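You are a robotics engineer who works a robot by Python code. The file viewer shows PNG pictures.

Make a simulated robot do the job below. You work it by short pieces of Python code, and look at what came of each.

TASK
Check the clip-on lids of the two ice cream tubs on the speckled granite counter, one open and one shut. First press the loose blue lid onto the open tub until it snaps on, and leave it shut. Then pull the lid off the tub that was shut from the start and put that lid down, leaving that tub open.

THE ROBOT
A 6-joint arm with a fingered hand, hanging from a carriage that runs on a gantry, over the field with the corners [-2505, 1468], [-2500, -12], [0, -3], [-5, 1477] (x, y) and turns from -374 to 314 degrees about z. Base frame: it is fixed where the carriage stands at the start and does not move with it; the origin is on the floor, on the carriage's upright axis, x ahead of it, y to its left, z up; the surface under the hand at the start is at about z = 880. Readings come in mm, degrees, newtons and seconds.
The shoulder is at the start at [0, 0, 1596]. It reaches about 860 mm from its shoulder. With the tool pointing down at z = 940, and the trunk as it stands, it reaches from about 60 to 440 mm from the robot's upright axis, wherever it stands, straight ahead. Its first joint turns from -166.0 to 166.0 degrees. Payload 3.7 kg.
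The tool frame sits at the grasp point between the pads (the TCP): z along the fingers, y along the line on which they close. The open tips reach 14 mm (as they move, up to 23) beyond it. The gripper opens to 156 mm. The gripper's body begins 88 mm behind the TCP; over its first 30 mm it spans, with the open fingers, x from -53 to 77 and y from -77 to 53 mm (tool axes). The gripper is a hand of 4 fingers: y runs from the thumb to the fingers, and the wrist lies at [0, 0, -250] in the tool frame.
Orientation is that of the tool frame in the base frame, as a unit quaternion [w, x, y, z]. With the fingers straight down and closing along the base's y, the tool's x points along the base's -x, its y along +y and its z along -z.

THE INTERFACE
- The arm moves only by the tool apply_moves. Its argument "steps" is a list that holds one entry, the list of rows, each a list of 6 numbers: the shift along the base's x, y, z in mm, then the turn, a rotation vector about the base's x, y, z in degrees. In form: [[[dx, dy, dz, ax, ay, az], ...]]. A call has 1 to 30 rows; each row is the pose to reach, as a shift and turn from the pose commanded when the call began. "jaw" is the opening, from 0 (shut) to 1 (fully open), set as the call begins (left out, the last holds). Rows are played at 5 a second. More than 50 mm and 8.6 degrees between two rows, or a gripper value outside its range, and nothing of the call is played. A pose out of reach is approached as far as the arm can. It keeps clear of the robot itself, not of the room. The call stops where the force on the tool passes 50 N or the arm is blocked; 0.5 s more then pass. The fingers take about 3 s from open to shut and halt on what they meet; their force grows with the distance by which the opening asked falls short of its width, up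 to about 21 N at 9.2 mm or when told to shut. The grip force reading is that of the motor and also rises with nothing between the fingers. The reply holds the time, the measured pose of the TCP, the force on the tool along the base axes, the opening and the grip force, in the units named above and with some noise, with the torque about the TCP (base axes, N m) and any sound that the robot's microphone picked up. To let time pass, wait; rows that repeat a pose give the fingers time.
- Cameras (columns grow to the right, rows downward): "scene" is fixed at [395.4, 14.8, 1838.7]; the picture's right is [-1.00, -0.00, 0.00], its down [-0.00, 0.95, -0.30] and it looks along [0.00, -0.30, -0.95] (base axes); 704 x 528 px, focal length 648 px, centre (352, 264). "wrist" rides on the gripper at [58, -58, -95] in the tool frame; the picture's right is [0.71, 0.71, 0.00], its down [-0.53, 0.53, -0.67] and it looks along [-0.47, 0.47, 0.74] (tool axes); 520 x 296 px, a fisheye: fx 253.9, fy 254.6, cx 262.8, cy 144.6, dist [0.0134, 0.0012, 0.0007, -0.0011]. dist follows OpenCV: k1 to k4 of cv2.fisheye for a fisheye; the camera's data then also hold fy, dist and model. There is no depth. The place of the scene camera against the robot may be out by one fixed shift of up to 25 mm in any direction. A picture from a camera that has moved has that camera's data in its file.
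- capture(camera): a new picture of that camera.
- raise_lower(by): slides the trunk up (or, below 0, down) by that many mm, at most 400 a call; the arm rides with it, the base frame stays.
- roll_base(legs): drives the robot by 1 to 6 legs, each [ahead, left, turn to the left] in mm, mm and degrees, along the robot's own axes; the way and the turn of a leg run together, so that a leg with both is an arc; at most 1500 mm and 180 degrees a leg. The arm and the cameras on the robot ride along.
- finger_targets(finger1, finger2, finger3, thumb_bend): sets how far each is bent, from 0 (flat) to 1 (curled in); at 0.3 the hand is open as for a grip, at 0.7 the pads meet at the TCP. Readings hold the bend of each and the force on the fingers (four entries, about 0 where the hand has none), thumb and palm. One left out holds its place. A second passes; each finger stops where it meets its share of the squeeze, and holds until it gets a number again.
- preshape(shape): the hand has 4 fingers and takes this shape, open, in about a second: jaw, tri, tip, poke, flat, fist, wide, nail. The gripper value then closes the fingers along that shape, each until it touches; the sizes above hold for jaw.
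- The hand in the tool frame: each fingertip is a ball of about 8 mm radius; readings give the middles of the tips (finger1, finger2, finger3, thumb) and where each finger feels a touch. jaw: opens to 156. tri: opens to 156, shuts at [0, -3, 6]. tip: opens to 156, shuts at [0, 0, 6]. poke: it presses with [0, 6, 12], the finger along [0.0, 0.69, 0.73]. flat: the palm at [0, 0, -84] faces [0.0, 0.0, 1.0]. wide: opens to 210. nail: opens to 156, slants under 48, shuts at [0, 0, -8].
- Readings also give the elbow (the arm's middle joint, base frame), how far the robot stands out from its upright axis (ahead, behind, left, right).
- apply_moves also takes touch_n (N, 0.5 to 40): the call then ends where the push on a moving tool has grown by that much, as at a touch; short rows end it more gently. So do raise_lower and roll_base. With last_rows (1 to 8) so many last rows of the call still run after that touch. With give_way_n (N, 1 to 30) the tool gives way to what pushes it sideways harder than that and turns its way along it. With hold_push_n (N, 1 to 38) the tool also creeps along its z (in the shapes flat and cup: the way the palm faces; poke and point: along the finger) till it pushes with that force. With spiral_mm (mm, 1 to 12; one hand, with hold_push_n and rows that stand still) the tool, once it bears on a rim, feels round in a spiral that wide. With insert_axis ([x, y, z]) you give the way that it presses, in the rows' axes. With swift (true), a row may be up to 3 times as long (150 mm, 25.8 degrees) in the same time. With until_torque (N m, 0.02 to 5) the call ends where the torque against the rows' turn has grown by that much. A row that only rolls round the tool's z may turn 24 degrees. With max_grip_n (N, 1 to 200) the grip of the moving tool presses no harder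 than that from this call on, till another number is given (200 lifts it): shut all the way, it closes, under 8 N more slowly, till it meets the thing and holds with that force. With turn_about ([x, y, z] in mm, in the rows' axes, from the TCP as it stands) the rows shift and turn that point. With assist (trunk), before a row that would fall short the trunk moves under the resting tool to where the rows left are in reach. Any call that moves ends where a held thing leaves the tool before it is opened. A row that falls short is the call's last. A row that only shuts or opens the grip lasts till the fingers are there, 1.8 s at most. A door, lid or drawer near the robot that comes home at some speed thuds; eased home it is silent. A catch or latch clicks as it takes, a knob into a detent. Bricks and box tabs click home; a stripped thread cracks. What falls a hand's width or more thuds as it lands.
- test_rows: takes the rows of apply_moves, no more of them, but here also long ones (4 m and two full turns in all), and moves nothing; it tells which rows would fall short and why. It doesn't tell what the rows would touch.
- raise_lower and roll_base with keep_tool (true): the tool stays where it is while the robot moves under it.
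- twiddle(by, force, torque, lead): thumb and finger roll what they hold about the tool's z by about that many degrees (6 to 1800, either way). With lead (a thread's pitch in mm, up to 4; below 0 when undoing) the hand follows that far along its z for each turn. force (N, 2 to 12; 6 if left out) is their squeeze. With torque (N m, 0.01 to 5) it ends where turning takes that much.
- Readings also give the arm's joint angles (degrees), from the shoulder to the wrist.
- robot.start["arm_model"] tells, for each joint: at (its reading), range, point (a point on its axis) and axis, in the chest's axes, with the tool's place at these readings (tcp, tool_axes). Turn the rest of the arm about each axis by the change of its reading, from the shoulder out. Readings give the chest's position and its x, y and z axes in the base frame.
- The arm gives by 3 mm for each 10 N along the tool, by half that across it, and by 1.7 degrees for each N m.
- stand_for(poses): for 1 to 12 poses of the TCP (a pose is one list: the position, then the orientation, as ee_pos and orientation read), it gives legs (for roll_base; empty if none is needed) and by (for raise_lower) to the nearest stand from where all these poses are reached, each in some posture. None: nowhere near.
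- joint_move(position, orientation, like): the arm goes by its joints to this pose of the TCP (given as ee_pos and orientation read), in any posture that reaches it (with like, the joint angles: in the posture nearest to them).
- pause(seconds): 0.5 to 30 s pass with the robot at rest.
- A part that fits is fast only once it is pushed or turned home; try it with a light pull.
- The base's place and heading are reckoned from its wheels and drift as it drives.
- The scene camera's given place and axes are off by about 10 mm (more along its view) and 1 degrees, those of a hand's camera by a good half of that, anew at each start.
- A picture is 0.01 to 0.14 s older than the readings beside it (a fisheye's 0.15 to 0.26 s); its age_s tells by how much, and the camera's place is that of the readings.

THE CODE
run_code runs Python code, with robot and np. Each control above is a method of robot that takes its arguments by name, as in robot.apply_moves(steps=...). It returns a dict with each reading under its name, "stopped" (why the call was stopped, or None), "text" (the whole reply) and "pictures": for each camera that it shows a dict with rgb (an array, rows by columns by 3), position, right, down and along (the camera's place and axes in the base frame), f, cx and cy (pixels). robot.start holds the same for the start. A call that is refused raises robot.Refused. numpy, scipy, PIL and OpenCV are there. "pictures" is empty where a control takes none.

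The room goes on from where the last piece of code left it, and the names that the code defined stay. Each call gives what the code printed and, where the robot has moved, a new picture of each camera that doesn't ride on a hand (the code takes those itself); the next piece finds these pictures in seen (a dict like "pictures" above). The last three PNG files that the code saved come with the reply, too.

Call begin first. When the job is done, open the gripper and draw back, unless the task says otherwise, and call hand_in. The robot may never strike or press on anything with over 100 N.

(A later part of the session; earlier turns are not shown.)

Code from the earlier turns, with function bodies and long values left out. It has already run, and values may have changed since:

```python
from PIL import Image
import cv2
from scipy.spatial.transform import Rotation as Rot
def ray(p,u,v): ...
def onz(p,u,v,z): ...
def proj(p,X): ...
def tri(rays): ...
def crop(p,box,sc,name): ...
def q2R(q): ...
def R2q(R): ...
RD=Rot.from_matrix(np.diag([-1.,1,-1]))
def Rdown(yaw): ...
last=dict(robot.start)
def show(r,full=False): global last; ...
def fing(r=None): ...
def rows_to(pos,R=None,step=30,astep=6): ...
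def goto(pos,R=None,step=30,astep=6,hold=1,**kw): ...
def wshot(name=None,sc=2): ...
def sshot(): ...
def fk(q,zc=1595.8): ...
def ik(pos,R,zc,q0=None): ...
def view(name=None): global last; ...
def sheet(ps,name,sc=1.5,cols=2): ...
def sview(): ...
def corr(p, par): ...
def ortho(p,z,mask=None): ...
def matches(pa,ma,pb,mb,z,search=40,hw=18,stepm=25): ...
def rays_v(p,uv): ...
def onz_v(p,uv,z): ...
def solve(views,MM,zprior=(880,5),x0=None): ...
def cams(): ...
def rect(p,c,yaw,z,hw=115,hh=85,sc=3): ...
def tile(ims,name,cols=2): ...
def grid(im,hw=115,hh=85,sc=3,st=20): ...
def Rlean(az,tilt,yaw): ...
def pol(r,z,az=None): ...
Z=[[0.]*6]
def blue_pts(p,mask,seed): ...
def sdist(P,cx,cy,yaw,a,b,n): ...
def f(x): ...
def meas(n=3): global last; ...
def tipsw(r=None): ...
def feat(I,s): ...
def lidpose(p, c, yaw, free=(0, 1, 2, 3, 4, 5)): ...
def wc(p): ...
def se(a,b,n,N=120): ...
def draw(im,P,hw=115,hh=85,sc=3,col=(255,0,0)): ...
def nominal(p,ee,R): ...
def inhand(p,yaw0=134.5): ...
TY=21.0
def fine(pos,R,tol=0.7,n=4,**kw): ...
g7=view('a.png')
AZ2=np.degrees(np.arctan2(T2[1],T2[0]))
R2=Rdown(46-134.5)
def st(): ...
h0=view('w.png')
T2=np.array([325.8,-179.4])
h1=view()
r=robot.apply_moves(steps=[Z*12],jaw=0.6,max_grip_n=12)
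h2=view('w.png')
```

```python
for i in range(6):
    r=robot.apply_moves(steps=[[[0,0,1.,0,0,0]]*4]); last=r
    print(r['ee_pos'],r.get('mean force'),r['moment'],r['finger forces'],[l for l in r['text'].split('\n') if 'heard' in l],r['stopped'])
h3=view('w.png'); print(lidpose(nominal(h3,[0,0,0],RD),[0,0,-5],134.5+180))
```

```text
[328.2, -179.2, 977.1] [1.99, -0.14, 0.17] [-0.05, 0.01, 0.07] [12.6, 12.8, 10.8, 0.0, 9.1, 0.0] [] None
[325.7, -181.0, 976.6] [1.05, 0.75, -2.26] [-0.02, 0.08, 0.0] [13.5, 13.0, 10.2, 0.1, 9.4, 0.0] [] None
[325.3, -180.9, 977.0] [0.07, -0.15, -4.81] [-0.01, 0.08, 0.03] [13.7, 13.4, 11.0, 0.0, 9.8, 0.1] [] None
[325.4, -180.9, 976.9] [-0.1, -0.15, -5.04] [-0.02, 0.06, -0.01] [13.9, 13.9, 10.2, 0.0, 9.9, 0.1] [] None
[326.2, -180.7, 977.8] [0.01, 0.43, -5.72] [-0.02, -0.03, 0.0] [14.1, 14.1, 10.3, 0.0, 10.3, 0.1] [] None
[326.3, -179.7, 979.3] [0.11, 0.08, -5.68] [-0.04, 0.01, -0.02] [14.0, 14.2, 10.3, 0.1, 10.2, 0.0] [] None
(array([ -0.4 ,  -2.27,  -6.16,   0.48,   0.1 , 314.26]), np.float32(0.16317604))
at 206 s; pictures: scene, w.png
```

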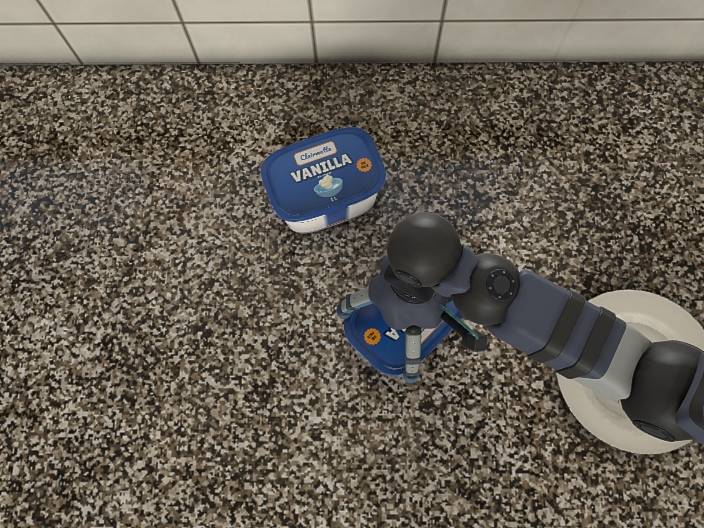

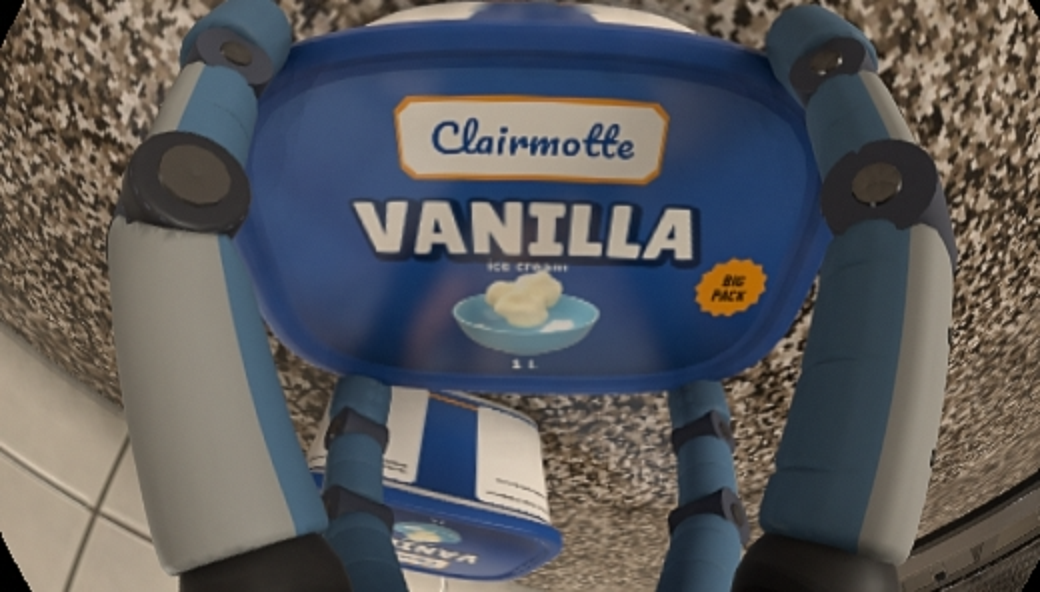

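```python
r=robot.apply_moves(steps=[[[0,0,2.,0,0,0]]+[[0,0,4.,0,0,0]]*6]); show(r)
r=robot.pause(seconds=2); show(r)
h4=view('w.png')
Image.fromarray(np.vstack([cv2.resize(h['rgb'][0:40,150:380],None,fx=6,fy=6,interpolation=cv2.INTER_CUBIC) for h in (h2,h3,h4)])).save('a.png')
```

```text
t 207.9 pos [325.9, -179.1, 983.5] yaw -88.4 zax [-0.001, -0.001, -1.0] F [-0.1, 0.7, -5.6] M [0.01, -0.03, -0.02] w 151.1 g 12.3 stop None
    ['mean force: [-0.16, 0.21, -5.67]', 'touch: [[78.9, 1.9, 5.5], [2.0, 77.2, 5.6], [-76.5, -3.2, 5.7], [-3.1, -82.7, 5.0]]', "joints allow a turn about the tool's z of: [200.0, -140.0]"]
t 209.9 pos [325.9, -179.1, 983.5] yaw -88.4 zax [-0.001, -0.001, -1.0] F [-0.1, 0.3, -5.8] M [0.0, -0.02, 0.01] w 151.1 g 11.9 stop None
    ['mean force: [0.14, 0.12, -5.67]', 'touch: [[77.8, 1.1, 4.9], [1.1, 77.5, 5.3], [-76.9, -2.7, 5.3], [-3.2, -82.1, 4.5]]']
at 210 s; pictures: scene, w.png, a.png
```

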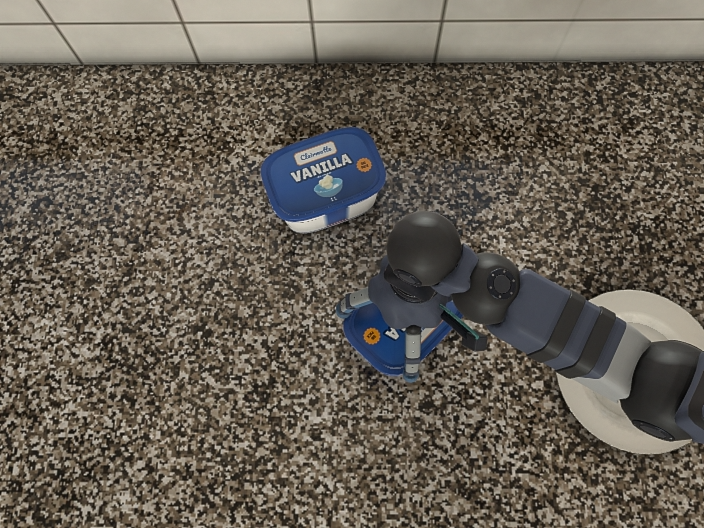

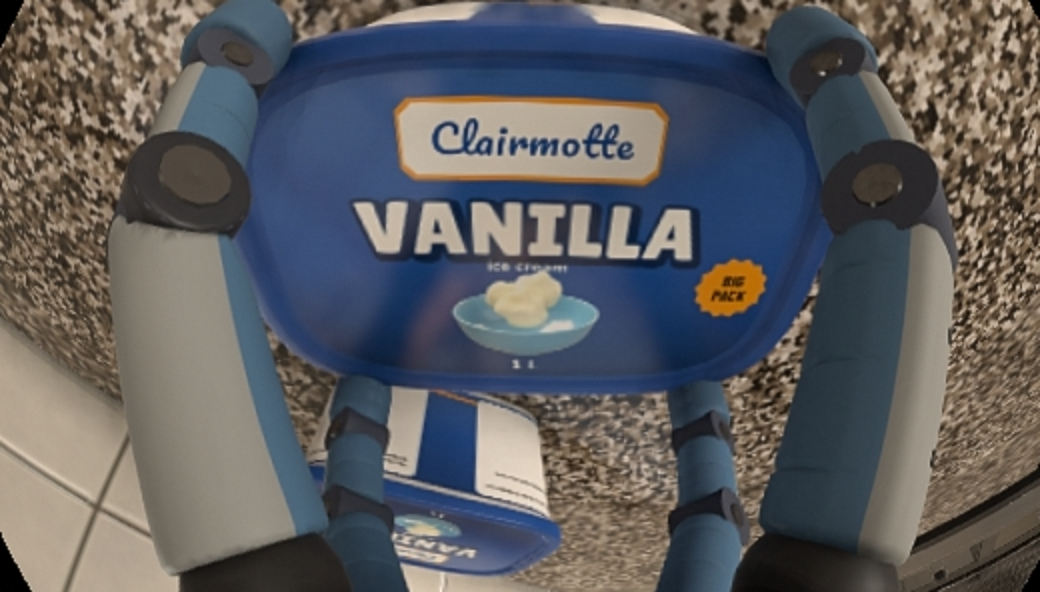

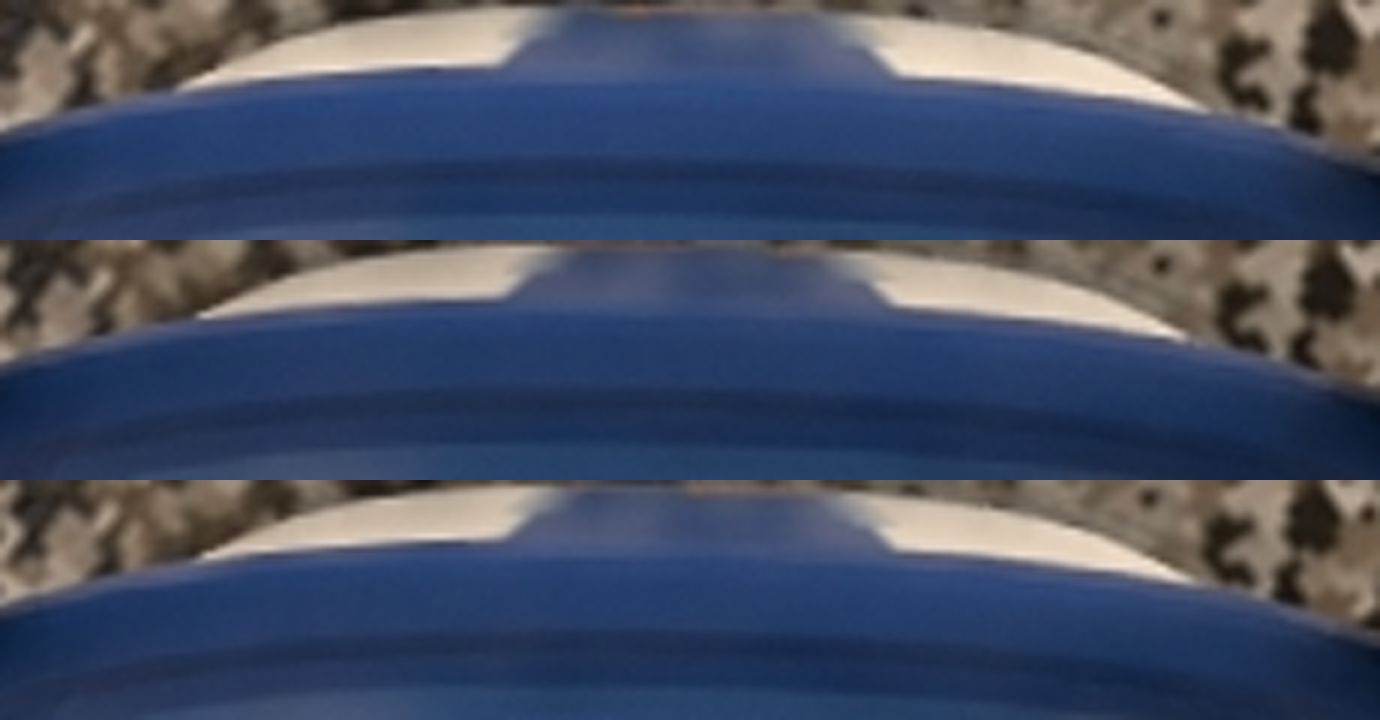

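```python
def log(r):
    global last; last=r
    print(r['ee_pos'],'F',r.get('mean force',r['contact_force']),'M',r['moment'],'ff',r['finger forces'],[l for l in r['text'].split('\n') if 'heard' in l or 'reach' in l],r['stopped'])
rows=[[0,0,-1.*i,0,0,0] for i in range(1,9)]
r=robot.apply_moves(steps=[rows+[rows[-1]]*4]); log(r)
eL=np.array([np.cos(np.radians(46)),np.sin(np.radians(46)),0]); eS=np.array([-eL[1],eL[0],0])
piv=(-eL*68+[0,0,879-last['ee_pos'][2]]).tolist()
for i in range(4):
    a=(-eS*0.8).tolist()
    r=robot.apply_moves(steps=[[[0,0,0]+a]*5],turn_about=piv); log(r)
show(r); print(r['joint angles'])
h5=view('w.png')
```

```text
[325.5, -180.5, 979.1] F [0.26, 0.15, -5.88] M [0.0, -0.02, -0.01] ff [14.8, 15.2, 10.0, 0.1, 10.0, 0.0] [] None
[325.0, -180.9, 979.4] F [0.15, 0.19, -5.09] M [-0.06, 0.06, -0.01] ff [15.0, 15.0, 9.8, 0.0, 9.6, 0.0] [] None
[324.9, -181.8, 979.9] F [0.16, 0.34, -3.91] M [-0.04, 0.04, -0.05] ff [15.0, 15.8, 9.7, 0.0, 9.6, 0.1] [] None
[323.9, -182.9, 980.9] F [-0.03, -0.31, -4.66] M [-0.07, 0.12, 0.0] ff [15.1, 15.6, 9.6, 0.0, 9.5, 0.0] [] None
[322.9, -184.0, 982.1] F [-0.41, 0.15, -4.51] M [-0.03, 0.09, -0.03] ff [15.0, 15.7, 9.4, 0.0, 9.8, 0.1] [] None
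t 219.5 pos [322.9, -184.0, 982.1] yaw -88.3 zax [0.038, 0.042, -0.998] F [-1.2, 0.2, -4.8] M [-0.03, 0.09, -0.03] w 150.8 g 11.9 stop None
    ['mean force: [-0.41, 0.15, -4.51]', 'touch: [[79.2, 1.8, 5.2], [1.2, 76.3, 5.3], [-76.7, -1.3, 5.9], [-3.1, -81.3, 4.4]]', "joints allow a turn about the tool's z of: [210.0, -130.0]"]
[29.4, 12.1, 0.0, 93.4, 12.2, -105.0, -42.8]
at 220 s; pictures: scene, w.png
```

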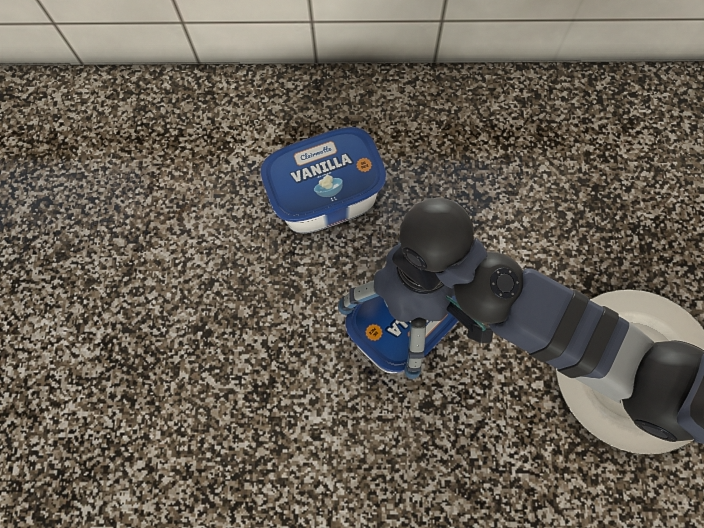

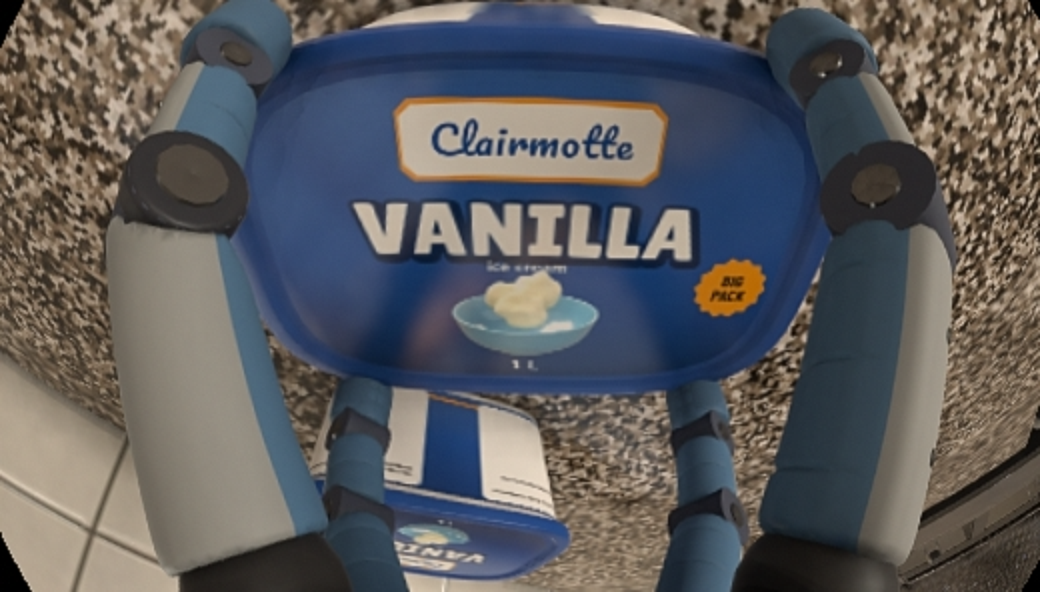

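```python
for i in range(6):
    r=robot.apply_moves(steps=[[[0,0,-1.5,0,0,0]]*5]); log(r)
    if 'heard' in r['text'] or r['mean force'][2]>9: break
show(r); fing()
h6=view('w.png'); print(lidpose(wc(h6),[325,-180,973],226))
```

```text
[324.4, -183.8, 981.5] F [0.66, 1.36, -1.32] M [-0.09, 0.16, -0.03] ff [15.0, 15.5, 9.5, 0.0, 9.7, 0.0] [] None
[323.5, -184.3, 982.1] F [1.25, 2.08, 1.53] M [-0.15, 0.29, 0.0] ff [14.9, 15.5, 8.9, 0.0, 9.7, 0.0] [] None
[323.3, -184.2, 981.8] F [1.83, 1.74, 2.8] M [-0.12, 0.25, -0.02] ff [14.8, 15.9, 9.0, 0.0, 10.0, 0.0] [] None
[323.6, -183.2, 979.2] F [2.24, 2.37, 5.49] M [-0.24, 0.36, -0.04] ff [14.0, 15.3, 8.5, 0.0, 9.8, 0.0] [] None
[324.7, -184.1, 978.9] F [1.84, 3.73, 8.1] M [-0.31, 0.45, -0.06] ff [14.1, 15.0, 7.9, 0.0, 9.7, 0.0] [] None
[325.2, -184.8, 977.3] F [2.64, 4.05, 10.03] M [-0.31, 0.53, -0.13] ff [14.0, 15.0, 8.1, 0.0, 9.9, 0.0] [] None
t 229.1 pos [325.2, -184.8, 977.3] yaw -88.6 zax [0.029, 0.033, -0.999] F [3.4, 4.8, 9.3] M [-0.31, 0.53, -0.13] w 152.0 g 11.8 stop None
    ['mean force: [2.64, 4.05, 10.03]', 'touch: [[79.7, 1.8, 4.9], [1.6, 76.3, 5.0], [-76.8, -1.2, 4.4], [-3.3, -81.8, 3.2]]', "joints allow a turn about the tool's z of: [210.0, -130.0]"]
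   bend [0.31, 0.32, 0.32, 0.31] ff [14.0, 15.0, 8.1, 0.0, 9.9, 0.0] tips [[84.1, -1.4, 5.7], [-1.0, 81.0, 6.9], [-81.7, 0.6, 6.8], [-0.4, -86.4, 4.9]]
(array([ 323.96, -181.64,  972.92,    0.99,   -0.83,  225.87]), np.float32(0.157314))
at 230 s; pictures: scene, w.png
```

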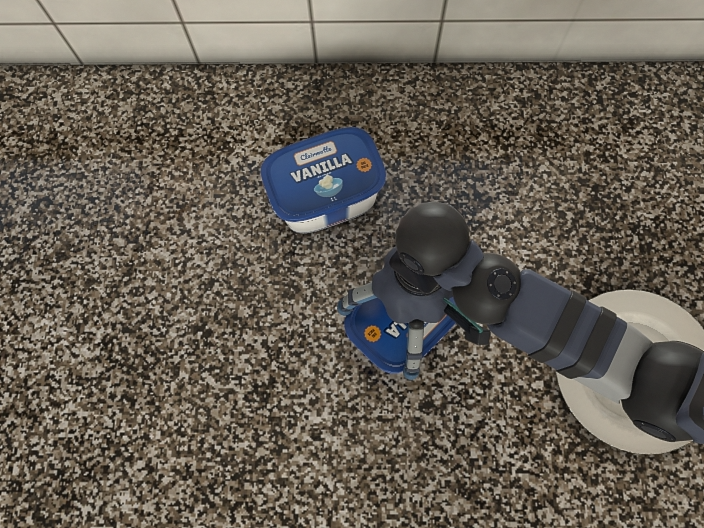

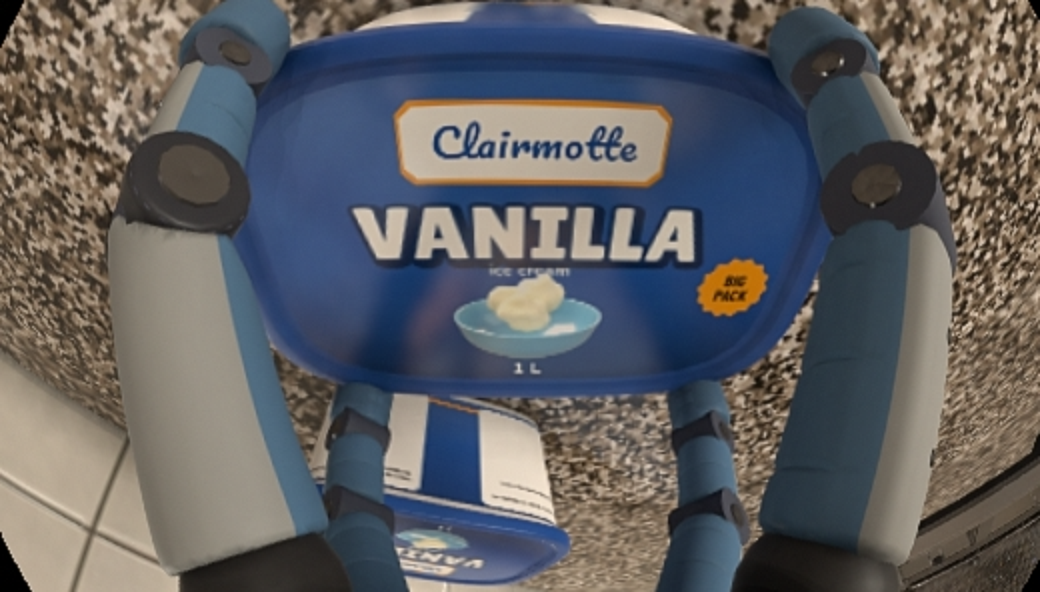

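```python
Rn=q2R(last['orientation'])
rows=[list(map(float,np.r_[np.array([1.5,2.5,0.8])*i/6,eS*3.2*i/6])) for i in range(1,7)]
r=robot.apply_moves(steps=[rows+[rows[-1]]*4]); log(r); show(r)
r=robot.apply_moves(steps=[Z*8],jaw=0.95); show(r)
h7=view('w.png'); print(lidpose(wc(h7),[325,-180,971],226))
ct=nominal(h7,[0,0,0],Rot.identity())
for name,pts in (('113',[(965,183),(955,32)]),('84',[(880,183),(825,60)]),('68',[(893,187),(813,84)]),('8',[(681,265),(594,221)])):
    out=[]
    for (u_,v_),yy in zip(pts,(-10,-8.5)):
        o,d=ray(ct,u_/2-.25,v_/2-.25); out.append(o+d*(yy-o[1])/d[1])
    print(name,out)
```

```text
[326.3, -181.3, 978.0] F [-0.02, -2.46, 2.32] M [0.04, 0.12, 0.06] ff [13.3, 14.5, 9.9, 0.0, 9.1, 0.0] [] None
t 232.2 pos [326.3, -181.3, 978.0] yaw -88.2 zax [0.003, 0.003, -1.0] F [-0.8, -2.6, 3.0] M [0.04, 0.12, 0.06] w 151.3 g 12.2 stop None
    ['mean force: [-0.02, -2.46, 2.32]', 'touch: [[79.0, 1.3, 4.8], [2.0, 76.5, 4.6], [-78.1, -2.0, 4.0], [-3.2, -82.5, 3.5]]', "joints allow a turn about the tool's z of: [200.0, -140.0]"]
t 236.2 pos [325.4, -181.1, 977.5] yaw -88.2 zax [0.004, 0.001, -1.0] F [0.6, -0.2, -0.1] M [-0.02, -0.02, -0.02] w 198.0 g 0.0 stop None
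    ['mean force: [-0.18, -0.04, -0.64]', "joints allow a turn about the tool's z of: [200.0, -140.0]"]
(array([ 322.89, -178.76,  971.64,   -0.06,    0.04,  226.17]), np.float32(0.15897161))
113 [array([ 79.93, -10.  , -57.38]), array([101.61,  -8.5 , -30.74])]
84 [array([ 71.61, -10.  , -49.04]), array([ 82.27,  -8.5 , -14.3 ])]
68 [array([ 72.54, -10.  , -50.96]), array([ 76.8 ,  -8.5 , -18.39])]
8 [array([ 40.94, -10.  , -39.87]), array([ 25.91,  -8.5 , -11.17])]
at 237 s; pictures: scene, w.png
```

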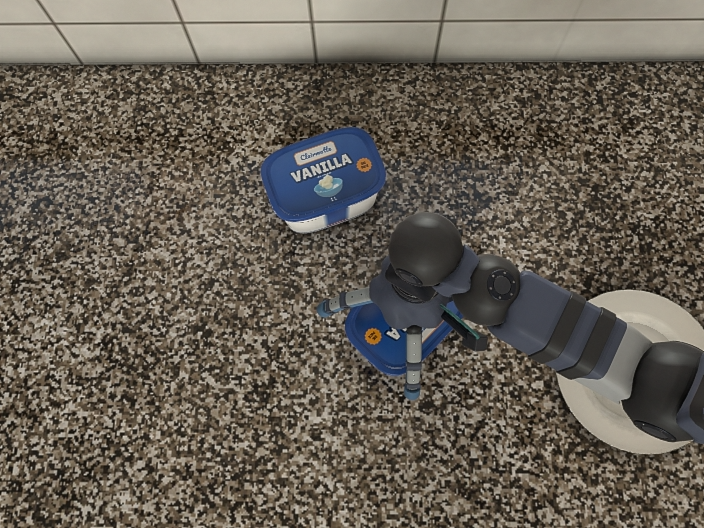

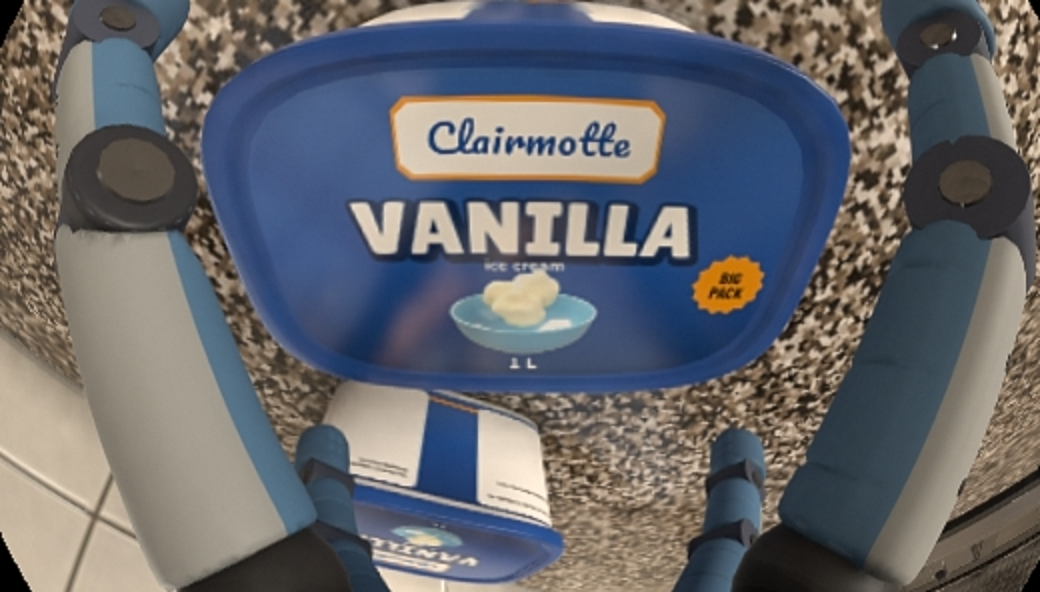

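```python
T2=np.array([323.2,-179.6]); Y2=46.1
eL=np.array([np.cos(np.radians(Y2)),np.sin(np.radians(Y2)),0]); eS=np.array([-eL[1],eL[0],0])
def Rpry(t): return Rot.from_rotvec(-eS*np.radians(t))*Rdown(Y2-180)
def Ppry(t,z=944,s=2): return np.r_[T2,z]+eL*s-Rpry(t).apply([0,0,6])
r=robot.raise_lower(by=50); show(r); st()
r=goto(np.r_[T2,1027],Rpry(0),astep=8); st()
for zc in (1450,1470,1490,1510):
    for t in (0,11,16,22):
        q,e,el=ik(Ppry(t),Rpry(t),zc,last['joint angles']); print(zc,t,q,round(e,2),el)
r=robot.preshape(shape='tip'); show(r); fing()
r=robot.apply_moves(steps=[Z*6],jaw=0.75); show(r); fing()
for b in (0.15,0.22,0.3):
    r=robot.finger_targets(finger1=b); last=r; fing()
r=robot.finger_targets(finger1=0.0); last=r; fing()
```

```text
t 238.0 pos [326.3, -181.2, 1027.1] yaw -88.2 zax [0.004, 0.001, -1.0] F [-0.4, 0.8, -1.7] M [0.01, 0.0, 0.02] w 198.0 g 0.0 stop None
   joints [29.1, 12.1, 0.0, 92.3, 1.1, -104.4, -31.8] zc 1569.2
t 239.9 pos [321.6, -179.4, 1026.5] yaw -133.9 zax [-0.003, 0.003, -1.0] F [1.1, -0.4, -1.4] M [-0.01, 0.01, 0.01] w 198.0 g 0.1 stop None
    ["joints allow a turn about the tool's z of: [160.0, -180.0]"]
   joints [29.2, 11.7, 0.0, 92.9, 0.5, -104.9, 14.4] zc 1569.2
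1450 0 [  28.76   13.32    0.     99.92   -0.   -113.24   15.14] 0.0 [  98.53  -54.07 1127.82]
1450 11 [  30.79   12.72    0.    100.5    28.16 -113.19  -12.85] 0.0 [  93.63  -55.77 1126.65]
1450 16 [  32.11   13.36    0.     99.15   40.49 -114.55  -25.58] 0.0 [  95.38  -59.84 1127.89]
1450 22 [  32.99   14.29    0.     95.8    55.48 -115.    -40.74] 10.02 [  98.8   -64.13 1129.75]
1470 0 [  28.76   12.53    0.     96.65   -0.   -109.18   15.14] 0.0 [  94.58  -51.9  1146.28]
1470 11 [  29.8    12.45    0.     96.61   33.78 -109.44  -17.9 ] 0.0 [  93.27  -53.41 1146.15]
1470 16 [  31.     13.6     0.     94.61   48.01 -111.19  -32.6 ] 0.0 [  97.69  -58.68 1148.37]
1470 22 [  33.34   15.46    0.     90.75   62.36 -114.56  -48.7 ] 0.0 [ 103.88  -68.32 1152.24]
1490 0 [  28.76   11.96    0.     93.11   -0.01 -105.07   15.14] 0.0 [  91.77  -50.36 1165.23]
1490 11 [  28.39   12.91    0.     91.82   42.57 -105.77  -25.69] 0.0 [  96.82  -52.31 1167.01]
1490 16 [  29.6    14.92    0.     88.56   59.43 -108.07  -43.29] 0.0 [ 105.47  -59.91 1171.07]
1490 22 [  32.38   17.63    0.     83.02   75.09 -112.32  -61.54] 0.0 [ 115.1   -72.96 1177.17]
1510 0 [  28.76   11.63    0.     89.26   -0.01 -100.9    15.15] 0.0 [  90.15  -49.47 1184.64]
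1510 11 [  26.24   15.15    0.     84.54   59.25 -102.21  -40.69] 0.0 [ 109.99  -54.19 1191.57]
1510 16 [  28.07   19.25    0.     77.58   81.51 -105.55  -64.76] 0.0 [ 127.98  -68.25 1201.14]
1510 22 [  31.88   19.42    0.     77.13   84.   -111.18  -70.84] 8.48 [ 123.98  -77.08 1201.59]
t 240.8 pos [321.7, -179.1, 1026.2] yaw -133.8 zax [-0.003, 0.003, -1.0] F [-0.1, 0.0, 0.3] M [0.01, 0.0, 0.06] w 155.4 g 0.0 stop None
   bend [0.03, 0.29, 0.05, 0.19] ff [0.0, 0.0, 0.0, 0.0, 0.0, 0.1] tips [[114.1, 0.6, -11.2], [0.8, 87.0, 6.3], [-114.3, -0.4, -10.6], [-0.2, -85.8, 6.1]]
t 243.1 pos [321.7, -179.2, 1026.2] yaw -133.8 zax [-0.003, 0.003, -1.0] F [-0.9, -0.6, 0.3] M [0.0, 0.02, -0.01] w 117.7 g 0.1 stop None
    ['mean force: [0.03, 0.09, -0.11]', "joints allow a turn about the tool's z of: [160.0, -180.0]"]
   bend [0.06, 0.4, 0.0, 0.4] ff [0.1, 0.0, 0.0, 0.0, 0.0, 0.1] tips [[111.5, 0.7, -9.1], [0.3, 65.6, 7.7], [-114.6, 0.0, -12.6], [-0.2, -65.7, 6.8]]
   bend [0.13, 0.4, 0.0, 0.4] ff [0.1, 0.0, 0.1, 0.0, 0.0, 0.0] tips [[104.9, 0.2, -4.3], [0.3, 65.6, 7.7], [-114.6, 0.0, -12.6], [-0.2, -65.7, 6.8]]
   bend [0.22, 0.4, 0.0, 0.4] ff [0.1, 0.0, 0.1, 0.0, 0.0, 0.0] tips [[96.5, 0.2, 1.2], [0.3, 65.6, 7.7], [-114.6, 0.0, -12.6], [-0.2, -65.7, 6.8]]
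   bend [0.3, 0.4, 0.0, 0.4] ff [0.0, 0.1, 0.0, 0.0, 0.1, 0.0] tips [[86.1, 0.5, 6.1], [0.3, 65.6, 7.7], [-114.6, 0.0, -12.6], [-0.2, -65.7, 6.8]]
   bend [0.08, 0.4, 0.0, 0.4] ff [0.1, 0.0, 0.1, 0.2, 0.0, 0.0] tips [[110.9, -0.2, -8.1], [0.3, 65.6, 7.7], [-114.6, 0.0, -12.6], [-0.2, -65.7, 6.8]]
at 247 s; pictures: scene
```

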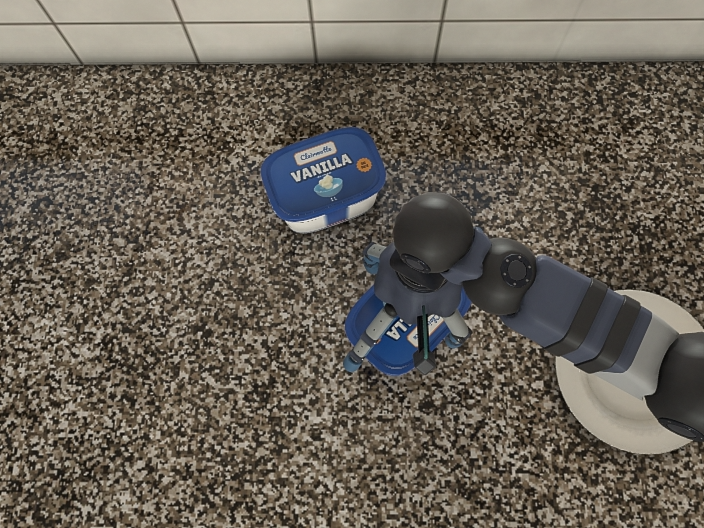

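```python
r=robot.apply_moves(steps=[Z*6],jaw=1.0); show(r); fing()
dz=last['chest position'][2]-1478
tp=Ppry(11,944,0)+[0,0,dz]
r=goto(tp,Rpry(11),astep=2); st()
fine(tp,Rpry(11),tol=1.0,n=3); st()
r=robot.raise_lower(by=-(dz-45)); show(r)
h8=view('a.png'); print(lidpose(wc(h8),[323,-180,971],226))
r=robot.raise_lower(by=Ppry(11,944,0)[2]-last['ee_pos'][2],touch_n=3); show(r); fing(); print(tipsw())
h9=view('w.png'); print(lidpose(wc(h9),[323,-180,971],226))
```

```text
t 249.6 pos [321.7, -179.2, 1026.2] yaw -133.8 zax [-0.003, 0.003, -1.0] F [-0.2, 0.5, -0.1] M [-0.02, 0.02, -0.03] w 155.3 g 0.0 stop None
    ['mean force: [0.05, 0.07, -0.1]', "joints allow a turn about the tool's z of: [160.0, -180.0]"]
   bend [0.03, 0.3, 0.0, 0.3] ff [0.1, 0.0, 0.1, 0.1, 0.1, 0.0] tips [[113.5, 0.0, -10.3], [0.5, 86.2, 5.3], [-114.6, 0.0, -12.6], [0.6, -86.8, 7.0]]
t 251.2 pos [321.0, -179.9, 1042.6] yaw -133.8 zax [0.139, 0.141, -0.98] F [0.6, 0.1, 0.8] M [0.0, 0.0, 0.0] w 155.3 g 0.1 stop None
    ["joints allow a turn about the tool's z of: [190.0, -150.0]"]
   joints [29.7, 12.3, 0.0, 95.3, 37.5, -108.3, -21.7] zc 1569.2
  err [ 1.51 -0.39 -1.41] [-0.17  0.27 -0.02]
  err [-0.02 -0.89  0.66] [-0.2  -0.24 -0.06]
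t 254.9 pos [322.43, -179.53, 1040.43] yaw -133.8 zax [0.128, 0.141, -0.982] F [-0.6, -0.1, 0.6] M [-0.01, -0.01, 0.0] w 155.3 g 0.0 stop None
    ['mean force: [0.42, -0.08, -0.08]']
   joints [29.5, 12.8, 0.0, 94.3, 36.9, -108.1, -20.9] zc 1569.2
t 256.0 pos [323.5, -180.4, 994.9] yaw -133.8 zax [0.128, 0.141, -0.982] F [-0.1, 0.7, 0.3] M [-0.01, -0.04, 0.01] w 155.3 g 0.0 stop None
(array([ 322.51, -178.72,  972.84,    0.02,    0.12,  226.04]), np.float32(0.122444846))
t 260.4 pos [321.4, -180.3, 950.1] yaw -133.9 zax [0.126, 0.136, -0.983] F [-0.4, -0.5, -0.2] M [0.01, 0.02, -0.02] w 155.3 g 0.1 stop the force on the tool changed by as much as was asked; the commanded pose is now the measured one
    ['touch: [-, -, [-81.9, -0.7, -38.6], -]', 'stopped: the force on the tool changed by as much as was asked; the commanded pose is now the measured one']
   bend [0.03, 0.3, 0.06, 0.3] ff [0.0, 0.0, 0.7, 0.0, 0.0, 0.1] tips [[113.5, 0.0, -10.3], [0.5, 86.2, 5.3], [-112.9, -0.2, -10.0], [0.6, -86.8, 7.0]]
[[ 397.43 -101.33  981.26]
 [ 384.56 -238.95  944.7 ]
 [ 243.08 -261.47  939.  ]
 [ 260.1  -118.78  943.62]]
(array([ 323.07, -179.91,  971.67,    0.05,   -0.07,  226.07]), np.float32(0.15118742))
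at 261 s; pictures: scene, a.png, w.png
```

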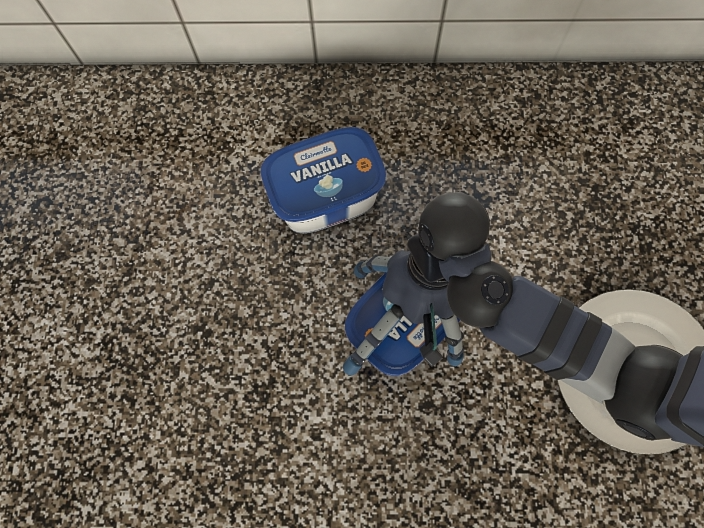

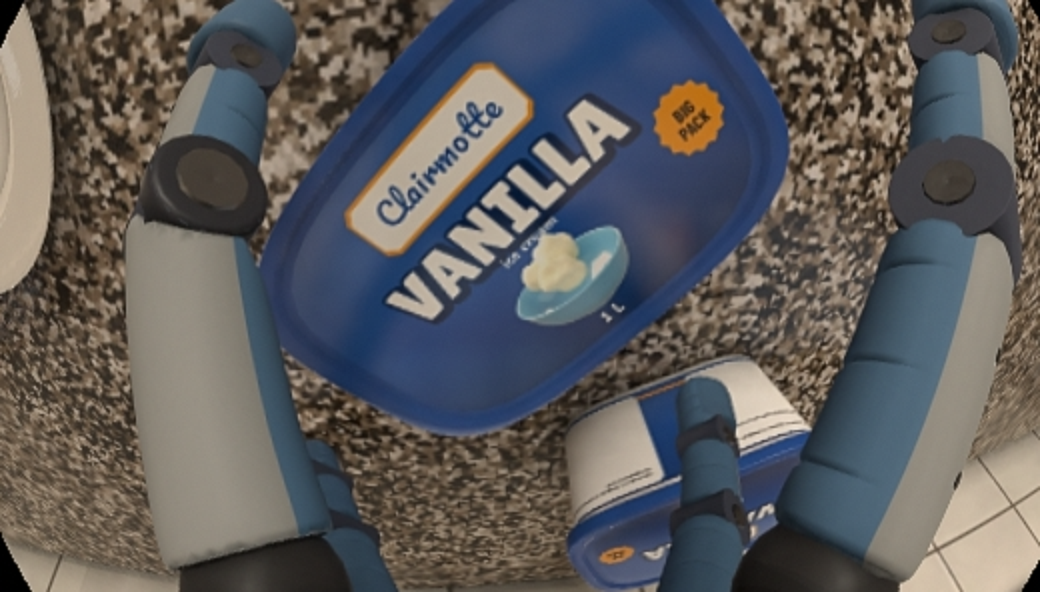

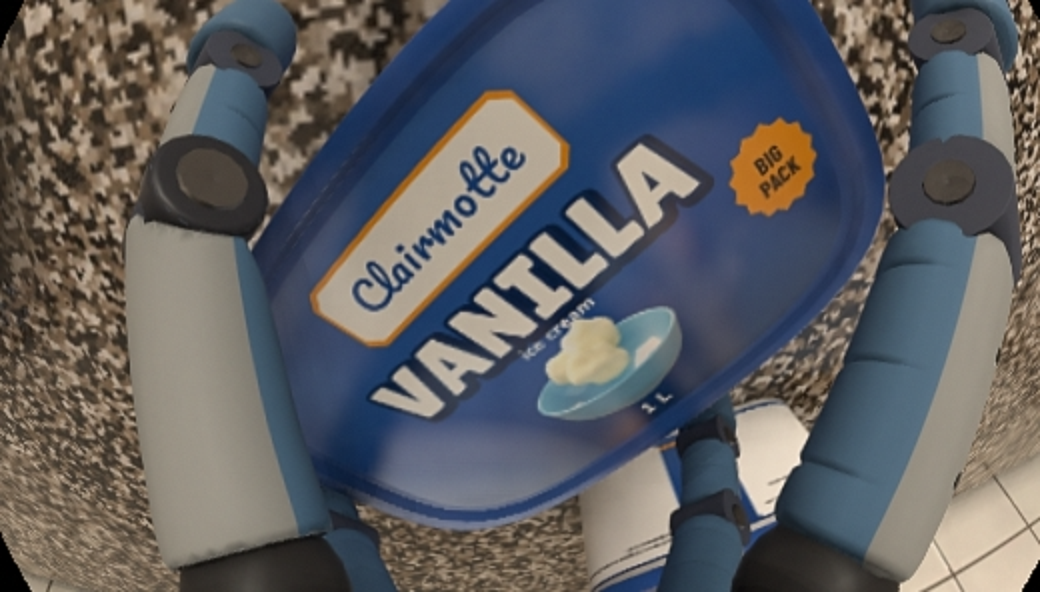

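```python
def touches(r=None):
    r=r or last
    l=[x for x in r['text'].split('\n') if x.startswith('touch')]
    if not l: print('   no touch'); return
    T=eval(l[0].split(':',1)[1].replace(' -,',' None,').replace('[-,','[None,').replace(' -]',' None]'))
    R=q2R(r['orientation'])
    for n,t in zip(('f1','f2','f3','th'),T):
        if t is not None:
            w=R.apply(t)+r['ee_pos']; d=w-np.r_[T2,0]; print('   touch',n,t,'tub frame',np.array([d@eL,d@eS,w[2]]))
def tipst():
    d=tipsw()-np.r_[T2,0]; print('   tips in tub frame',np.round(np.stack([d@eL,d@eS,d[:,2]],1),1).tolist())
row=list(map(float,np.r_[-eL*3,0,0,0]))
r=robot.apply_moves(steps=[[row]*3]); log(r)
r=robot.apply_moves(steps=[Z*10],jaw=0.45,max_grip_n=200); log(r); show(r); fing(); touches(); tipst()
h10=view('w.png'); print(lidpose(wc(h10),[323,-180,971],226))
```

```text
[320.7, -182.2, 951.0] F [-0.17, 0.05, 0.25] M [-0.01, 0.0, 0.04] ff [0.0, 0.0, 0.0, 0.0, 0.1, 0.0] [] None
[321.2, -182.3, 950.6] F [-1.81, -0.46, 1.79] M [-0.38, 0.01, 0.0] ff [3.8, 23.8, 11.5, 0.0, 26.0, 0.1] [] None
t 265.8 pos [321.2, -182.3, 950.6] yaw -133.9 zax [0.127, 0.128, -0.984] F [-0.4, 1.0, 2.6] M [-0.38, 0.01, 0.0] w 106.1 g 21.0 stop None
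    ['mean force: [-1.81, -0.46, 1.79]', 'touch: [[96.2, 0.2, -4.8], [0.9, 54.8, 6.0], [-76.1, 1.5, -36.0], [0.5, -59.0, -16.4]]', "joints allow a turn about the tool's z of: [190.0, -150.0]"]
   bend [0.15, 0.44, 0.09, 0.42] ff [3.8, 23.8, 11.5, 0.0, 26.0, 0.1] tips [[102.7, 0.2, -3.3], [-0.2, 59.5, 5.9], [-109.1, 0.8, -6.4], [0.7, -61.1, 5.8]]
   touch f1 [96.2, 0.2, -4.8] tub frame [ 90.42  -0.62 972.67]
   touch f2 [0.9, 54.8, 6.0] tub frame [ -1.4  -55.25 945.03]
   touch f3 [-76.1, 1.5, -36.0] tub frame [-84.68  -1.81 972.29]
   touch th [0.5, -59.0, -16.4] tub frame [ -5.76  58.62 966.63]
   tips in tub frame [[97.1, -0.6, 972.4], [-2.5, -59.9, 944.9], [-111.8, -1.2, 937.2], [-1.6, 60.6, 944.8]]
(array([ 327.09, -177.03,  972.24,    0.34,    0.15,  226.34]), np.float32(0.16048793))
at 266 s; pictures: scene, w.png
```

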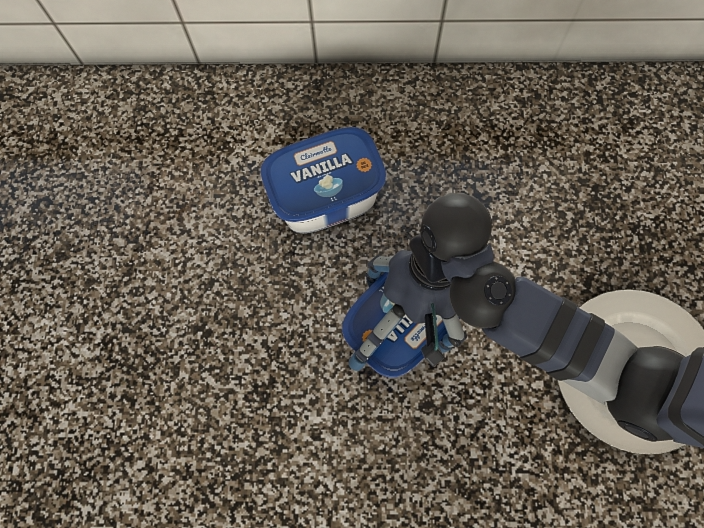

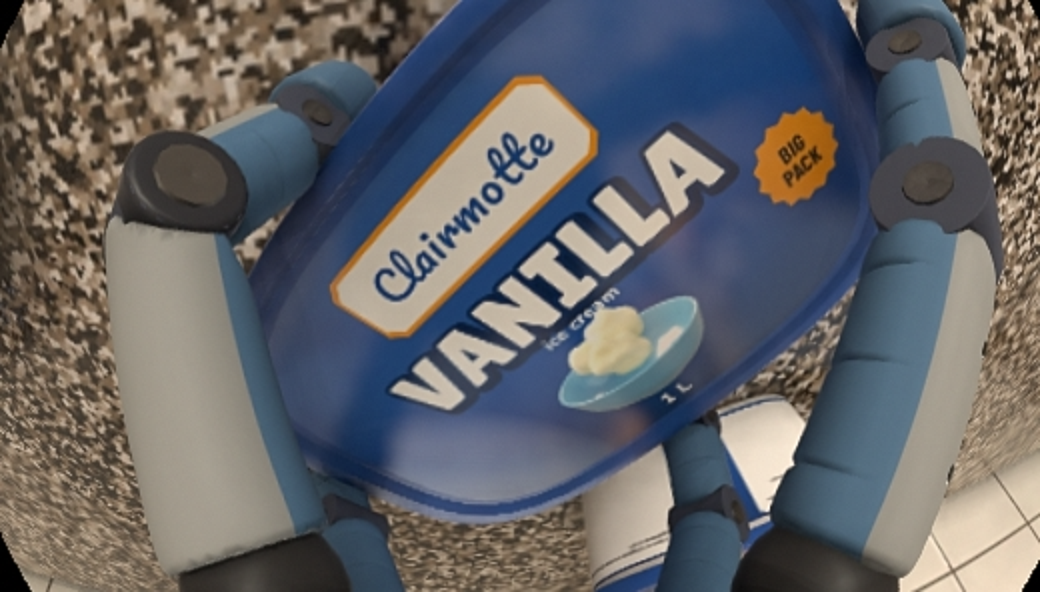

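```python
r=robot.finger_targets(finger1=0.0,finger3=0.0); log(r); fing(); touches(); tipst()
for b2,bt in ((0.44,0.43),(0.43,0.42),(0.42,0.41)):
    r=robot.finger_targets(finger2=b2,thumb_bend=bt); log(r); fing(); touches()
    r=robot.pause(seconds=0.5); log(r); touches()
h11=view('w.png'); print(lidpose(wc(h11),[326,-177,971],226))
```

```text
[321.7, -181.6, 950.5] F [0.34, 1.29, 0.51] M [-0.16, -0.2, 0.06] ff [0.0, 24.4, 0.0, 0.0, 24.4, 0.1] [] None
   bend [0.0, 0.44, 0.0, 0.42] ff [0.0, 24.4, 0.0, 0.0, 24.4, 0.1] tips [[115.9, -0.4, -12.6], [-0.7, 60.3, 7.2], [-115.3, 0.8, -11.1], [-0.2, -60.3, 5.1]]
   touch f2 [-0.1, 54.5, 5.8] tub frame [ -1.24 -54.81 944.91]
   touch th [-0.4, -58.9, -16.1] tub frame [ -6.17  58.61 966.1 ]
   tips in tub frame [[109.0, 0.7, 984.6], [-1.5, -60.6, 943.4], [-117.8, -1.7, 939.8], [-2.0, 60.0, 945.3]]
[321.4, -181.5, 950.5] F [-0.47, 1.21, -0.14] M [-0.1, -0.1, 0.0] ff [0.1, 8.2, 0.0, 0.1, 9.5, 0.0] [] None
   bend [0.0, 0.42, 0.0, 0.42] ff [0.1, 8.2, 0.0, 0.1, 9.5, 0.0] tips [[114.5, 0.3, -12.1], [0.3, 61.7, 5.8], [-114.2, 0.6, -11.6], [0.1, -57.5, 5.4]]
   touch f2 [-0.2, 56.0, 5.0] tub frame [ -1.73 -56.01 945.46]
   touch th [0.3, -56.9, -16.7] tub frame [ -5.62  56.85 967.05]
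[321.2, -181.7, 951.0] F [-0.3, 1.56, 0.14] M [0.04, 0.0, 0.02] ff [0.0, 6.6, 0.0, 0.0, 7.7, 0.1] [] None
   touch f2 [-0.8, 57.0, 4.9] tub frame [ -2.61 -57.   945.84]
   touch th [-0.1, -56.9, -13.8] tub frame [ -5.76  56.83 964.72]
[321.3, -181.7, 951.0] F [0.19, -0.52, 0.87] M [0.04, 0.0, 0.03] ff [0.0, 5.0, 0.1, 0.1, 5.5, 0.1] [] None
   bend [0.0, 0.42, 0.0, 0.42] ff [0.0, 5.0, 0.1, 0.1, 5.5, 0.1] tips [[114.5, 0.3, -12.1], [-0.1, 61.7, 6.1], [-114.2, 0.6, -11.6], [0.3, -62.4, 7.3]]
   touch f2 [0.2, 56.0, 5.2] tub frame [ -1.6  -56.07 945.73]
   touch th [-0.2, -57.9, -15.7] tub frame [ -6.05  57.75 966.58]
[322.3, -183.2, 951.3] F [0.51, -0.08, 2.07] M [0.03, 0.03, -0.02] ff [0.1, 5.1, 0.0, 0.1, 4.7, 0.1] [] None
   touch f2 [0.6, 54.7, 6.3] tub frame [ -1.29 -56.5  944.85]
   touch th [-0.4, -58.8, -13.1] tub frame [ -6.23  56.86 964.49]
[322.7, -183.4, 950.9] F [-0.44, 0.16, 1.39] M [-0.05, -0.05, 0.02] ff [0.0, 2.3, 0.0, 0.0, 0.3, 0.0] [] None
   bend [0.0, 0.43, 0.01, 0.42] ff [0.0, 2.3, 0.0, 0.0, 0.3, 0.0] tips [[114.5, 0.3, -12.1], [-0.2, 59.4, 7.5], [-114.2, 0.6, -11.6], [0.1, -69.2, 8.0]]
   touch f2 [-0.4, 52.6, 7.1] tub frame [ -2.11 -54.86 943.72]
[319.5, -181.7, 950.4] F [0.37, -0.78, 0.72] M [0.04, 0.06, 0.01] ff [0.1, 1.1, 0.0, 0.1, 3.8, 0.0] [] None
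   touch f2 [0.5, 52.4, 6.1] tub frame [ -2.4  -51.16 944.23]
   touch th [0.1, -61.1, -15.7] tub frame [ -6.96  62.23 966.16]
(array([ 329.8 , -180.85,  972.16,   -0.2 ,   -0.13,  226.21]), np.float32(0.15683334))
at 273 s; pictures: scene, w.png
```

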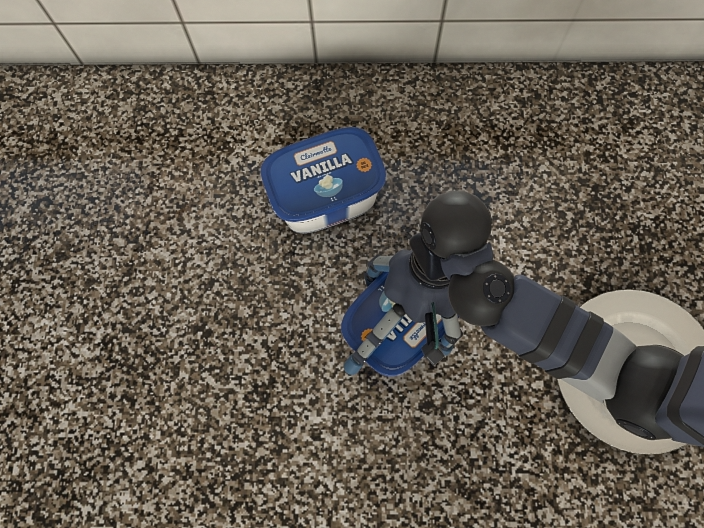

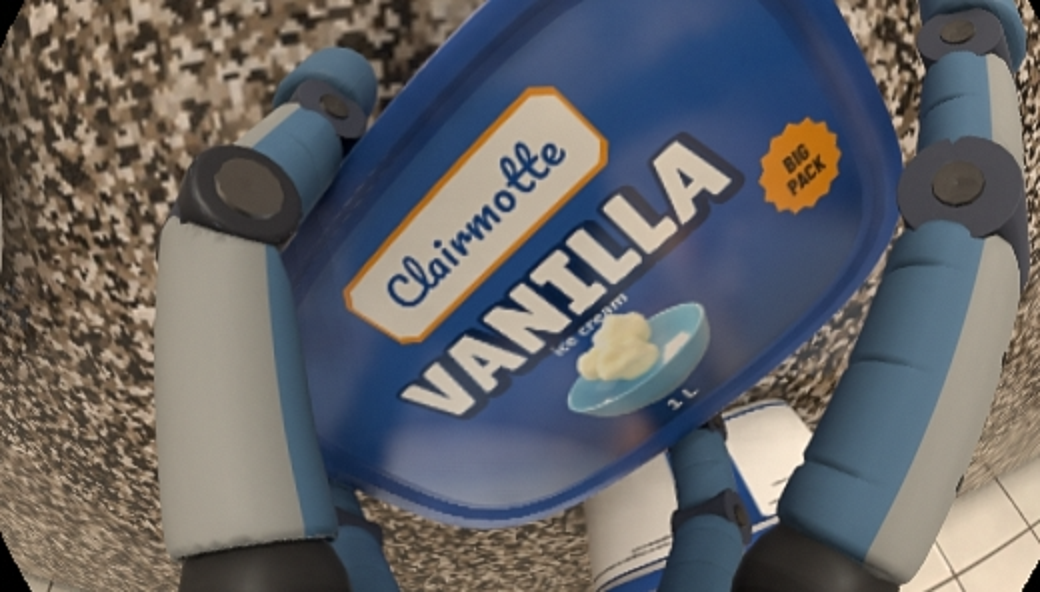

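```python
r=robot.apply_moves(steps=[Z*8],jaw=1.0); log(r); fing(); touches()
r=robot.raise_lower(by=85,touch_n=4); show(r)
r=robot.preshape(shape='wide'); show(r); fing()
h12=view(); x,e=lidpose(wc(h12),[328,-180,971],226); print(x,e)
T2=x[:2].copy()+[0,-0.7]; Y2=x[5]-180
eL=np.array([np.cos(np.radians(Y2)),np.sin(np.radians(Y2)),0]); eS=np.array([-eL[1],eL[0],0])
def Rpry(t): return Rot.from_rotvec(-eS*np.radians(t))*Rdown(Y2-90)
dz=last['chest position'][2]-1478
tp=Ppry(11,944,-3)+[0,0,dz]
t=robot.test_rows(steps=[rows_to(tp,Rpry(11),30,6)])['text'];print(t)
if 'short' not in t:
    r=goto(tp,Rpry(11),astep=6); st()
    fine(tp,Rpry(11),tol=1.0,n=3); st()
    h13=view('w.png'); print(lidpose(wc(h13),np.r_[T2,971],226))
```

```text
[322.1, -183.1, 951.6] F [-0.01, -0.03, 0.16] M [0.02, 0.01, 0.01] ff [0.1, 0.1, 0.1, 0.0, 0.0, 0.0] [] None
   bend [0.03, 0.3, 0.0, 0.3] ff [0.1, 0.1, 0.1, 0.0, 0.0, 0.0] tips [[114.5, 0.3, -12.1], [-0.2, 85.8, 5.5], [-113.9, -0.3, -11.0], [-0.5, -86.6, 6.3]]
   no touch
t 282.2 pos [321.7, -183.3, 1035.5] yaw -134.0 zax [0.125, 0.138, -0.982] F [0.3, -0.2, -0.4] M [-0.03, 0.0, 0.04] w 155.0 g 0.1 stop None
t 283.1 pos [321.9, -183.4, 1035.8] yaw -133.8 zax [0.125, 0.138, -0.983] F [0.5, -0.3, 0.9] M [-0.02, -0.01, 0.05] w 210.1 g 0.0 stop None
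   bend [0.03, 0.05, 0.08, 0.0] ff [0.0, 0.0, 0.0, 0.0, 0.0, 0.1] tips [[114.5, 0.3, -12.1], [-0.1, 113.8, -10.9], [-109.9, 0.3, -7.1], [0.1, -113.0, -12.6]]
[ 324.69 -177.38  972.2    -0.      0.07  225.82] 0.104685366
every row is in reach
fingertips at the last pose, as now bent (base frame): [[237.0, -102.0, 1049.0], [398.0, -102.0, 1070.0], [399.0, -258.0, 1044.0], [243.0, -261.0, 1029.0]]
t 287.4 pos [321.1, -178.5, 1037.0] yaw -44.4 zax [0.132, 0.135, -0.982] F [-0.8, -0.3, 0.3] M [0.01, -0.02, -0.04] w 208.9 g 0.1 stop None
    ["joints allow a turn about the tool's z of: [280.0, -60.0]"]
   joints [29.6, 12.2, 0.0, 95.4, 36.0, -108.1, -109.6] zc 1565.7
  err [ 0.7  -2.55  0.59] [ 0.03 -0.16  0.19]
  err [-0.07  1.32 -0.88] [ 0.    0.17 -0.09]
  err [-1.03 -0.45 -0.08] [ 0.03  0.12 -0.16]
t 295.0 pos [322.6, -179.9, 1036.73] yaw -44.0 zax [0.135, 0.136, -0.981] F [-1.0, 0.3, -0.3] M [0.01, -0.03, -0.02] w 208.9 g 0.0 stop None
    ['mean force: [-0.29, 0.15, 0.02]']
   joints [29.6, 12.3, 0.0, 94.8, 37.8, -107.7, -111.7] zc 1565.7
(array([ 323.78, -176.34,  972.07,   -0.12,    0.13,  225.75]), np.float32(0.10065832))
at 296 s; pictures: scene, w.png
```

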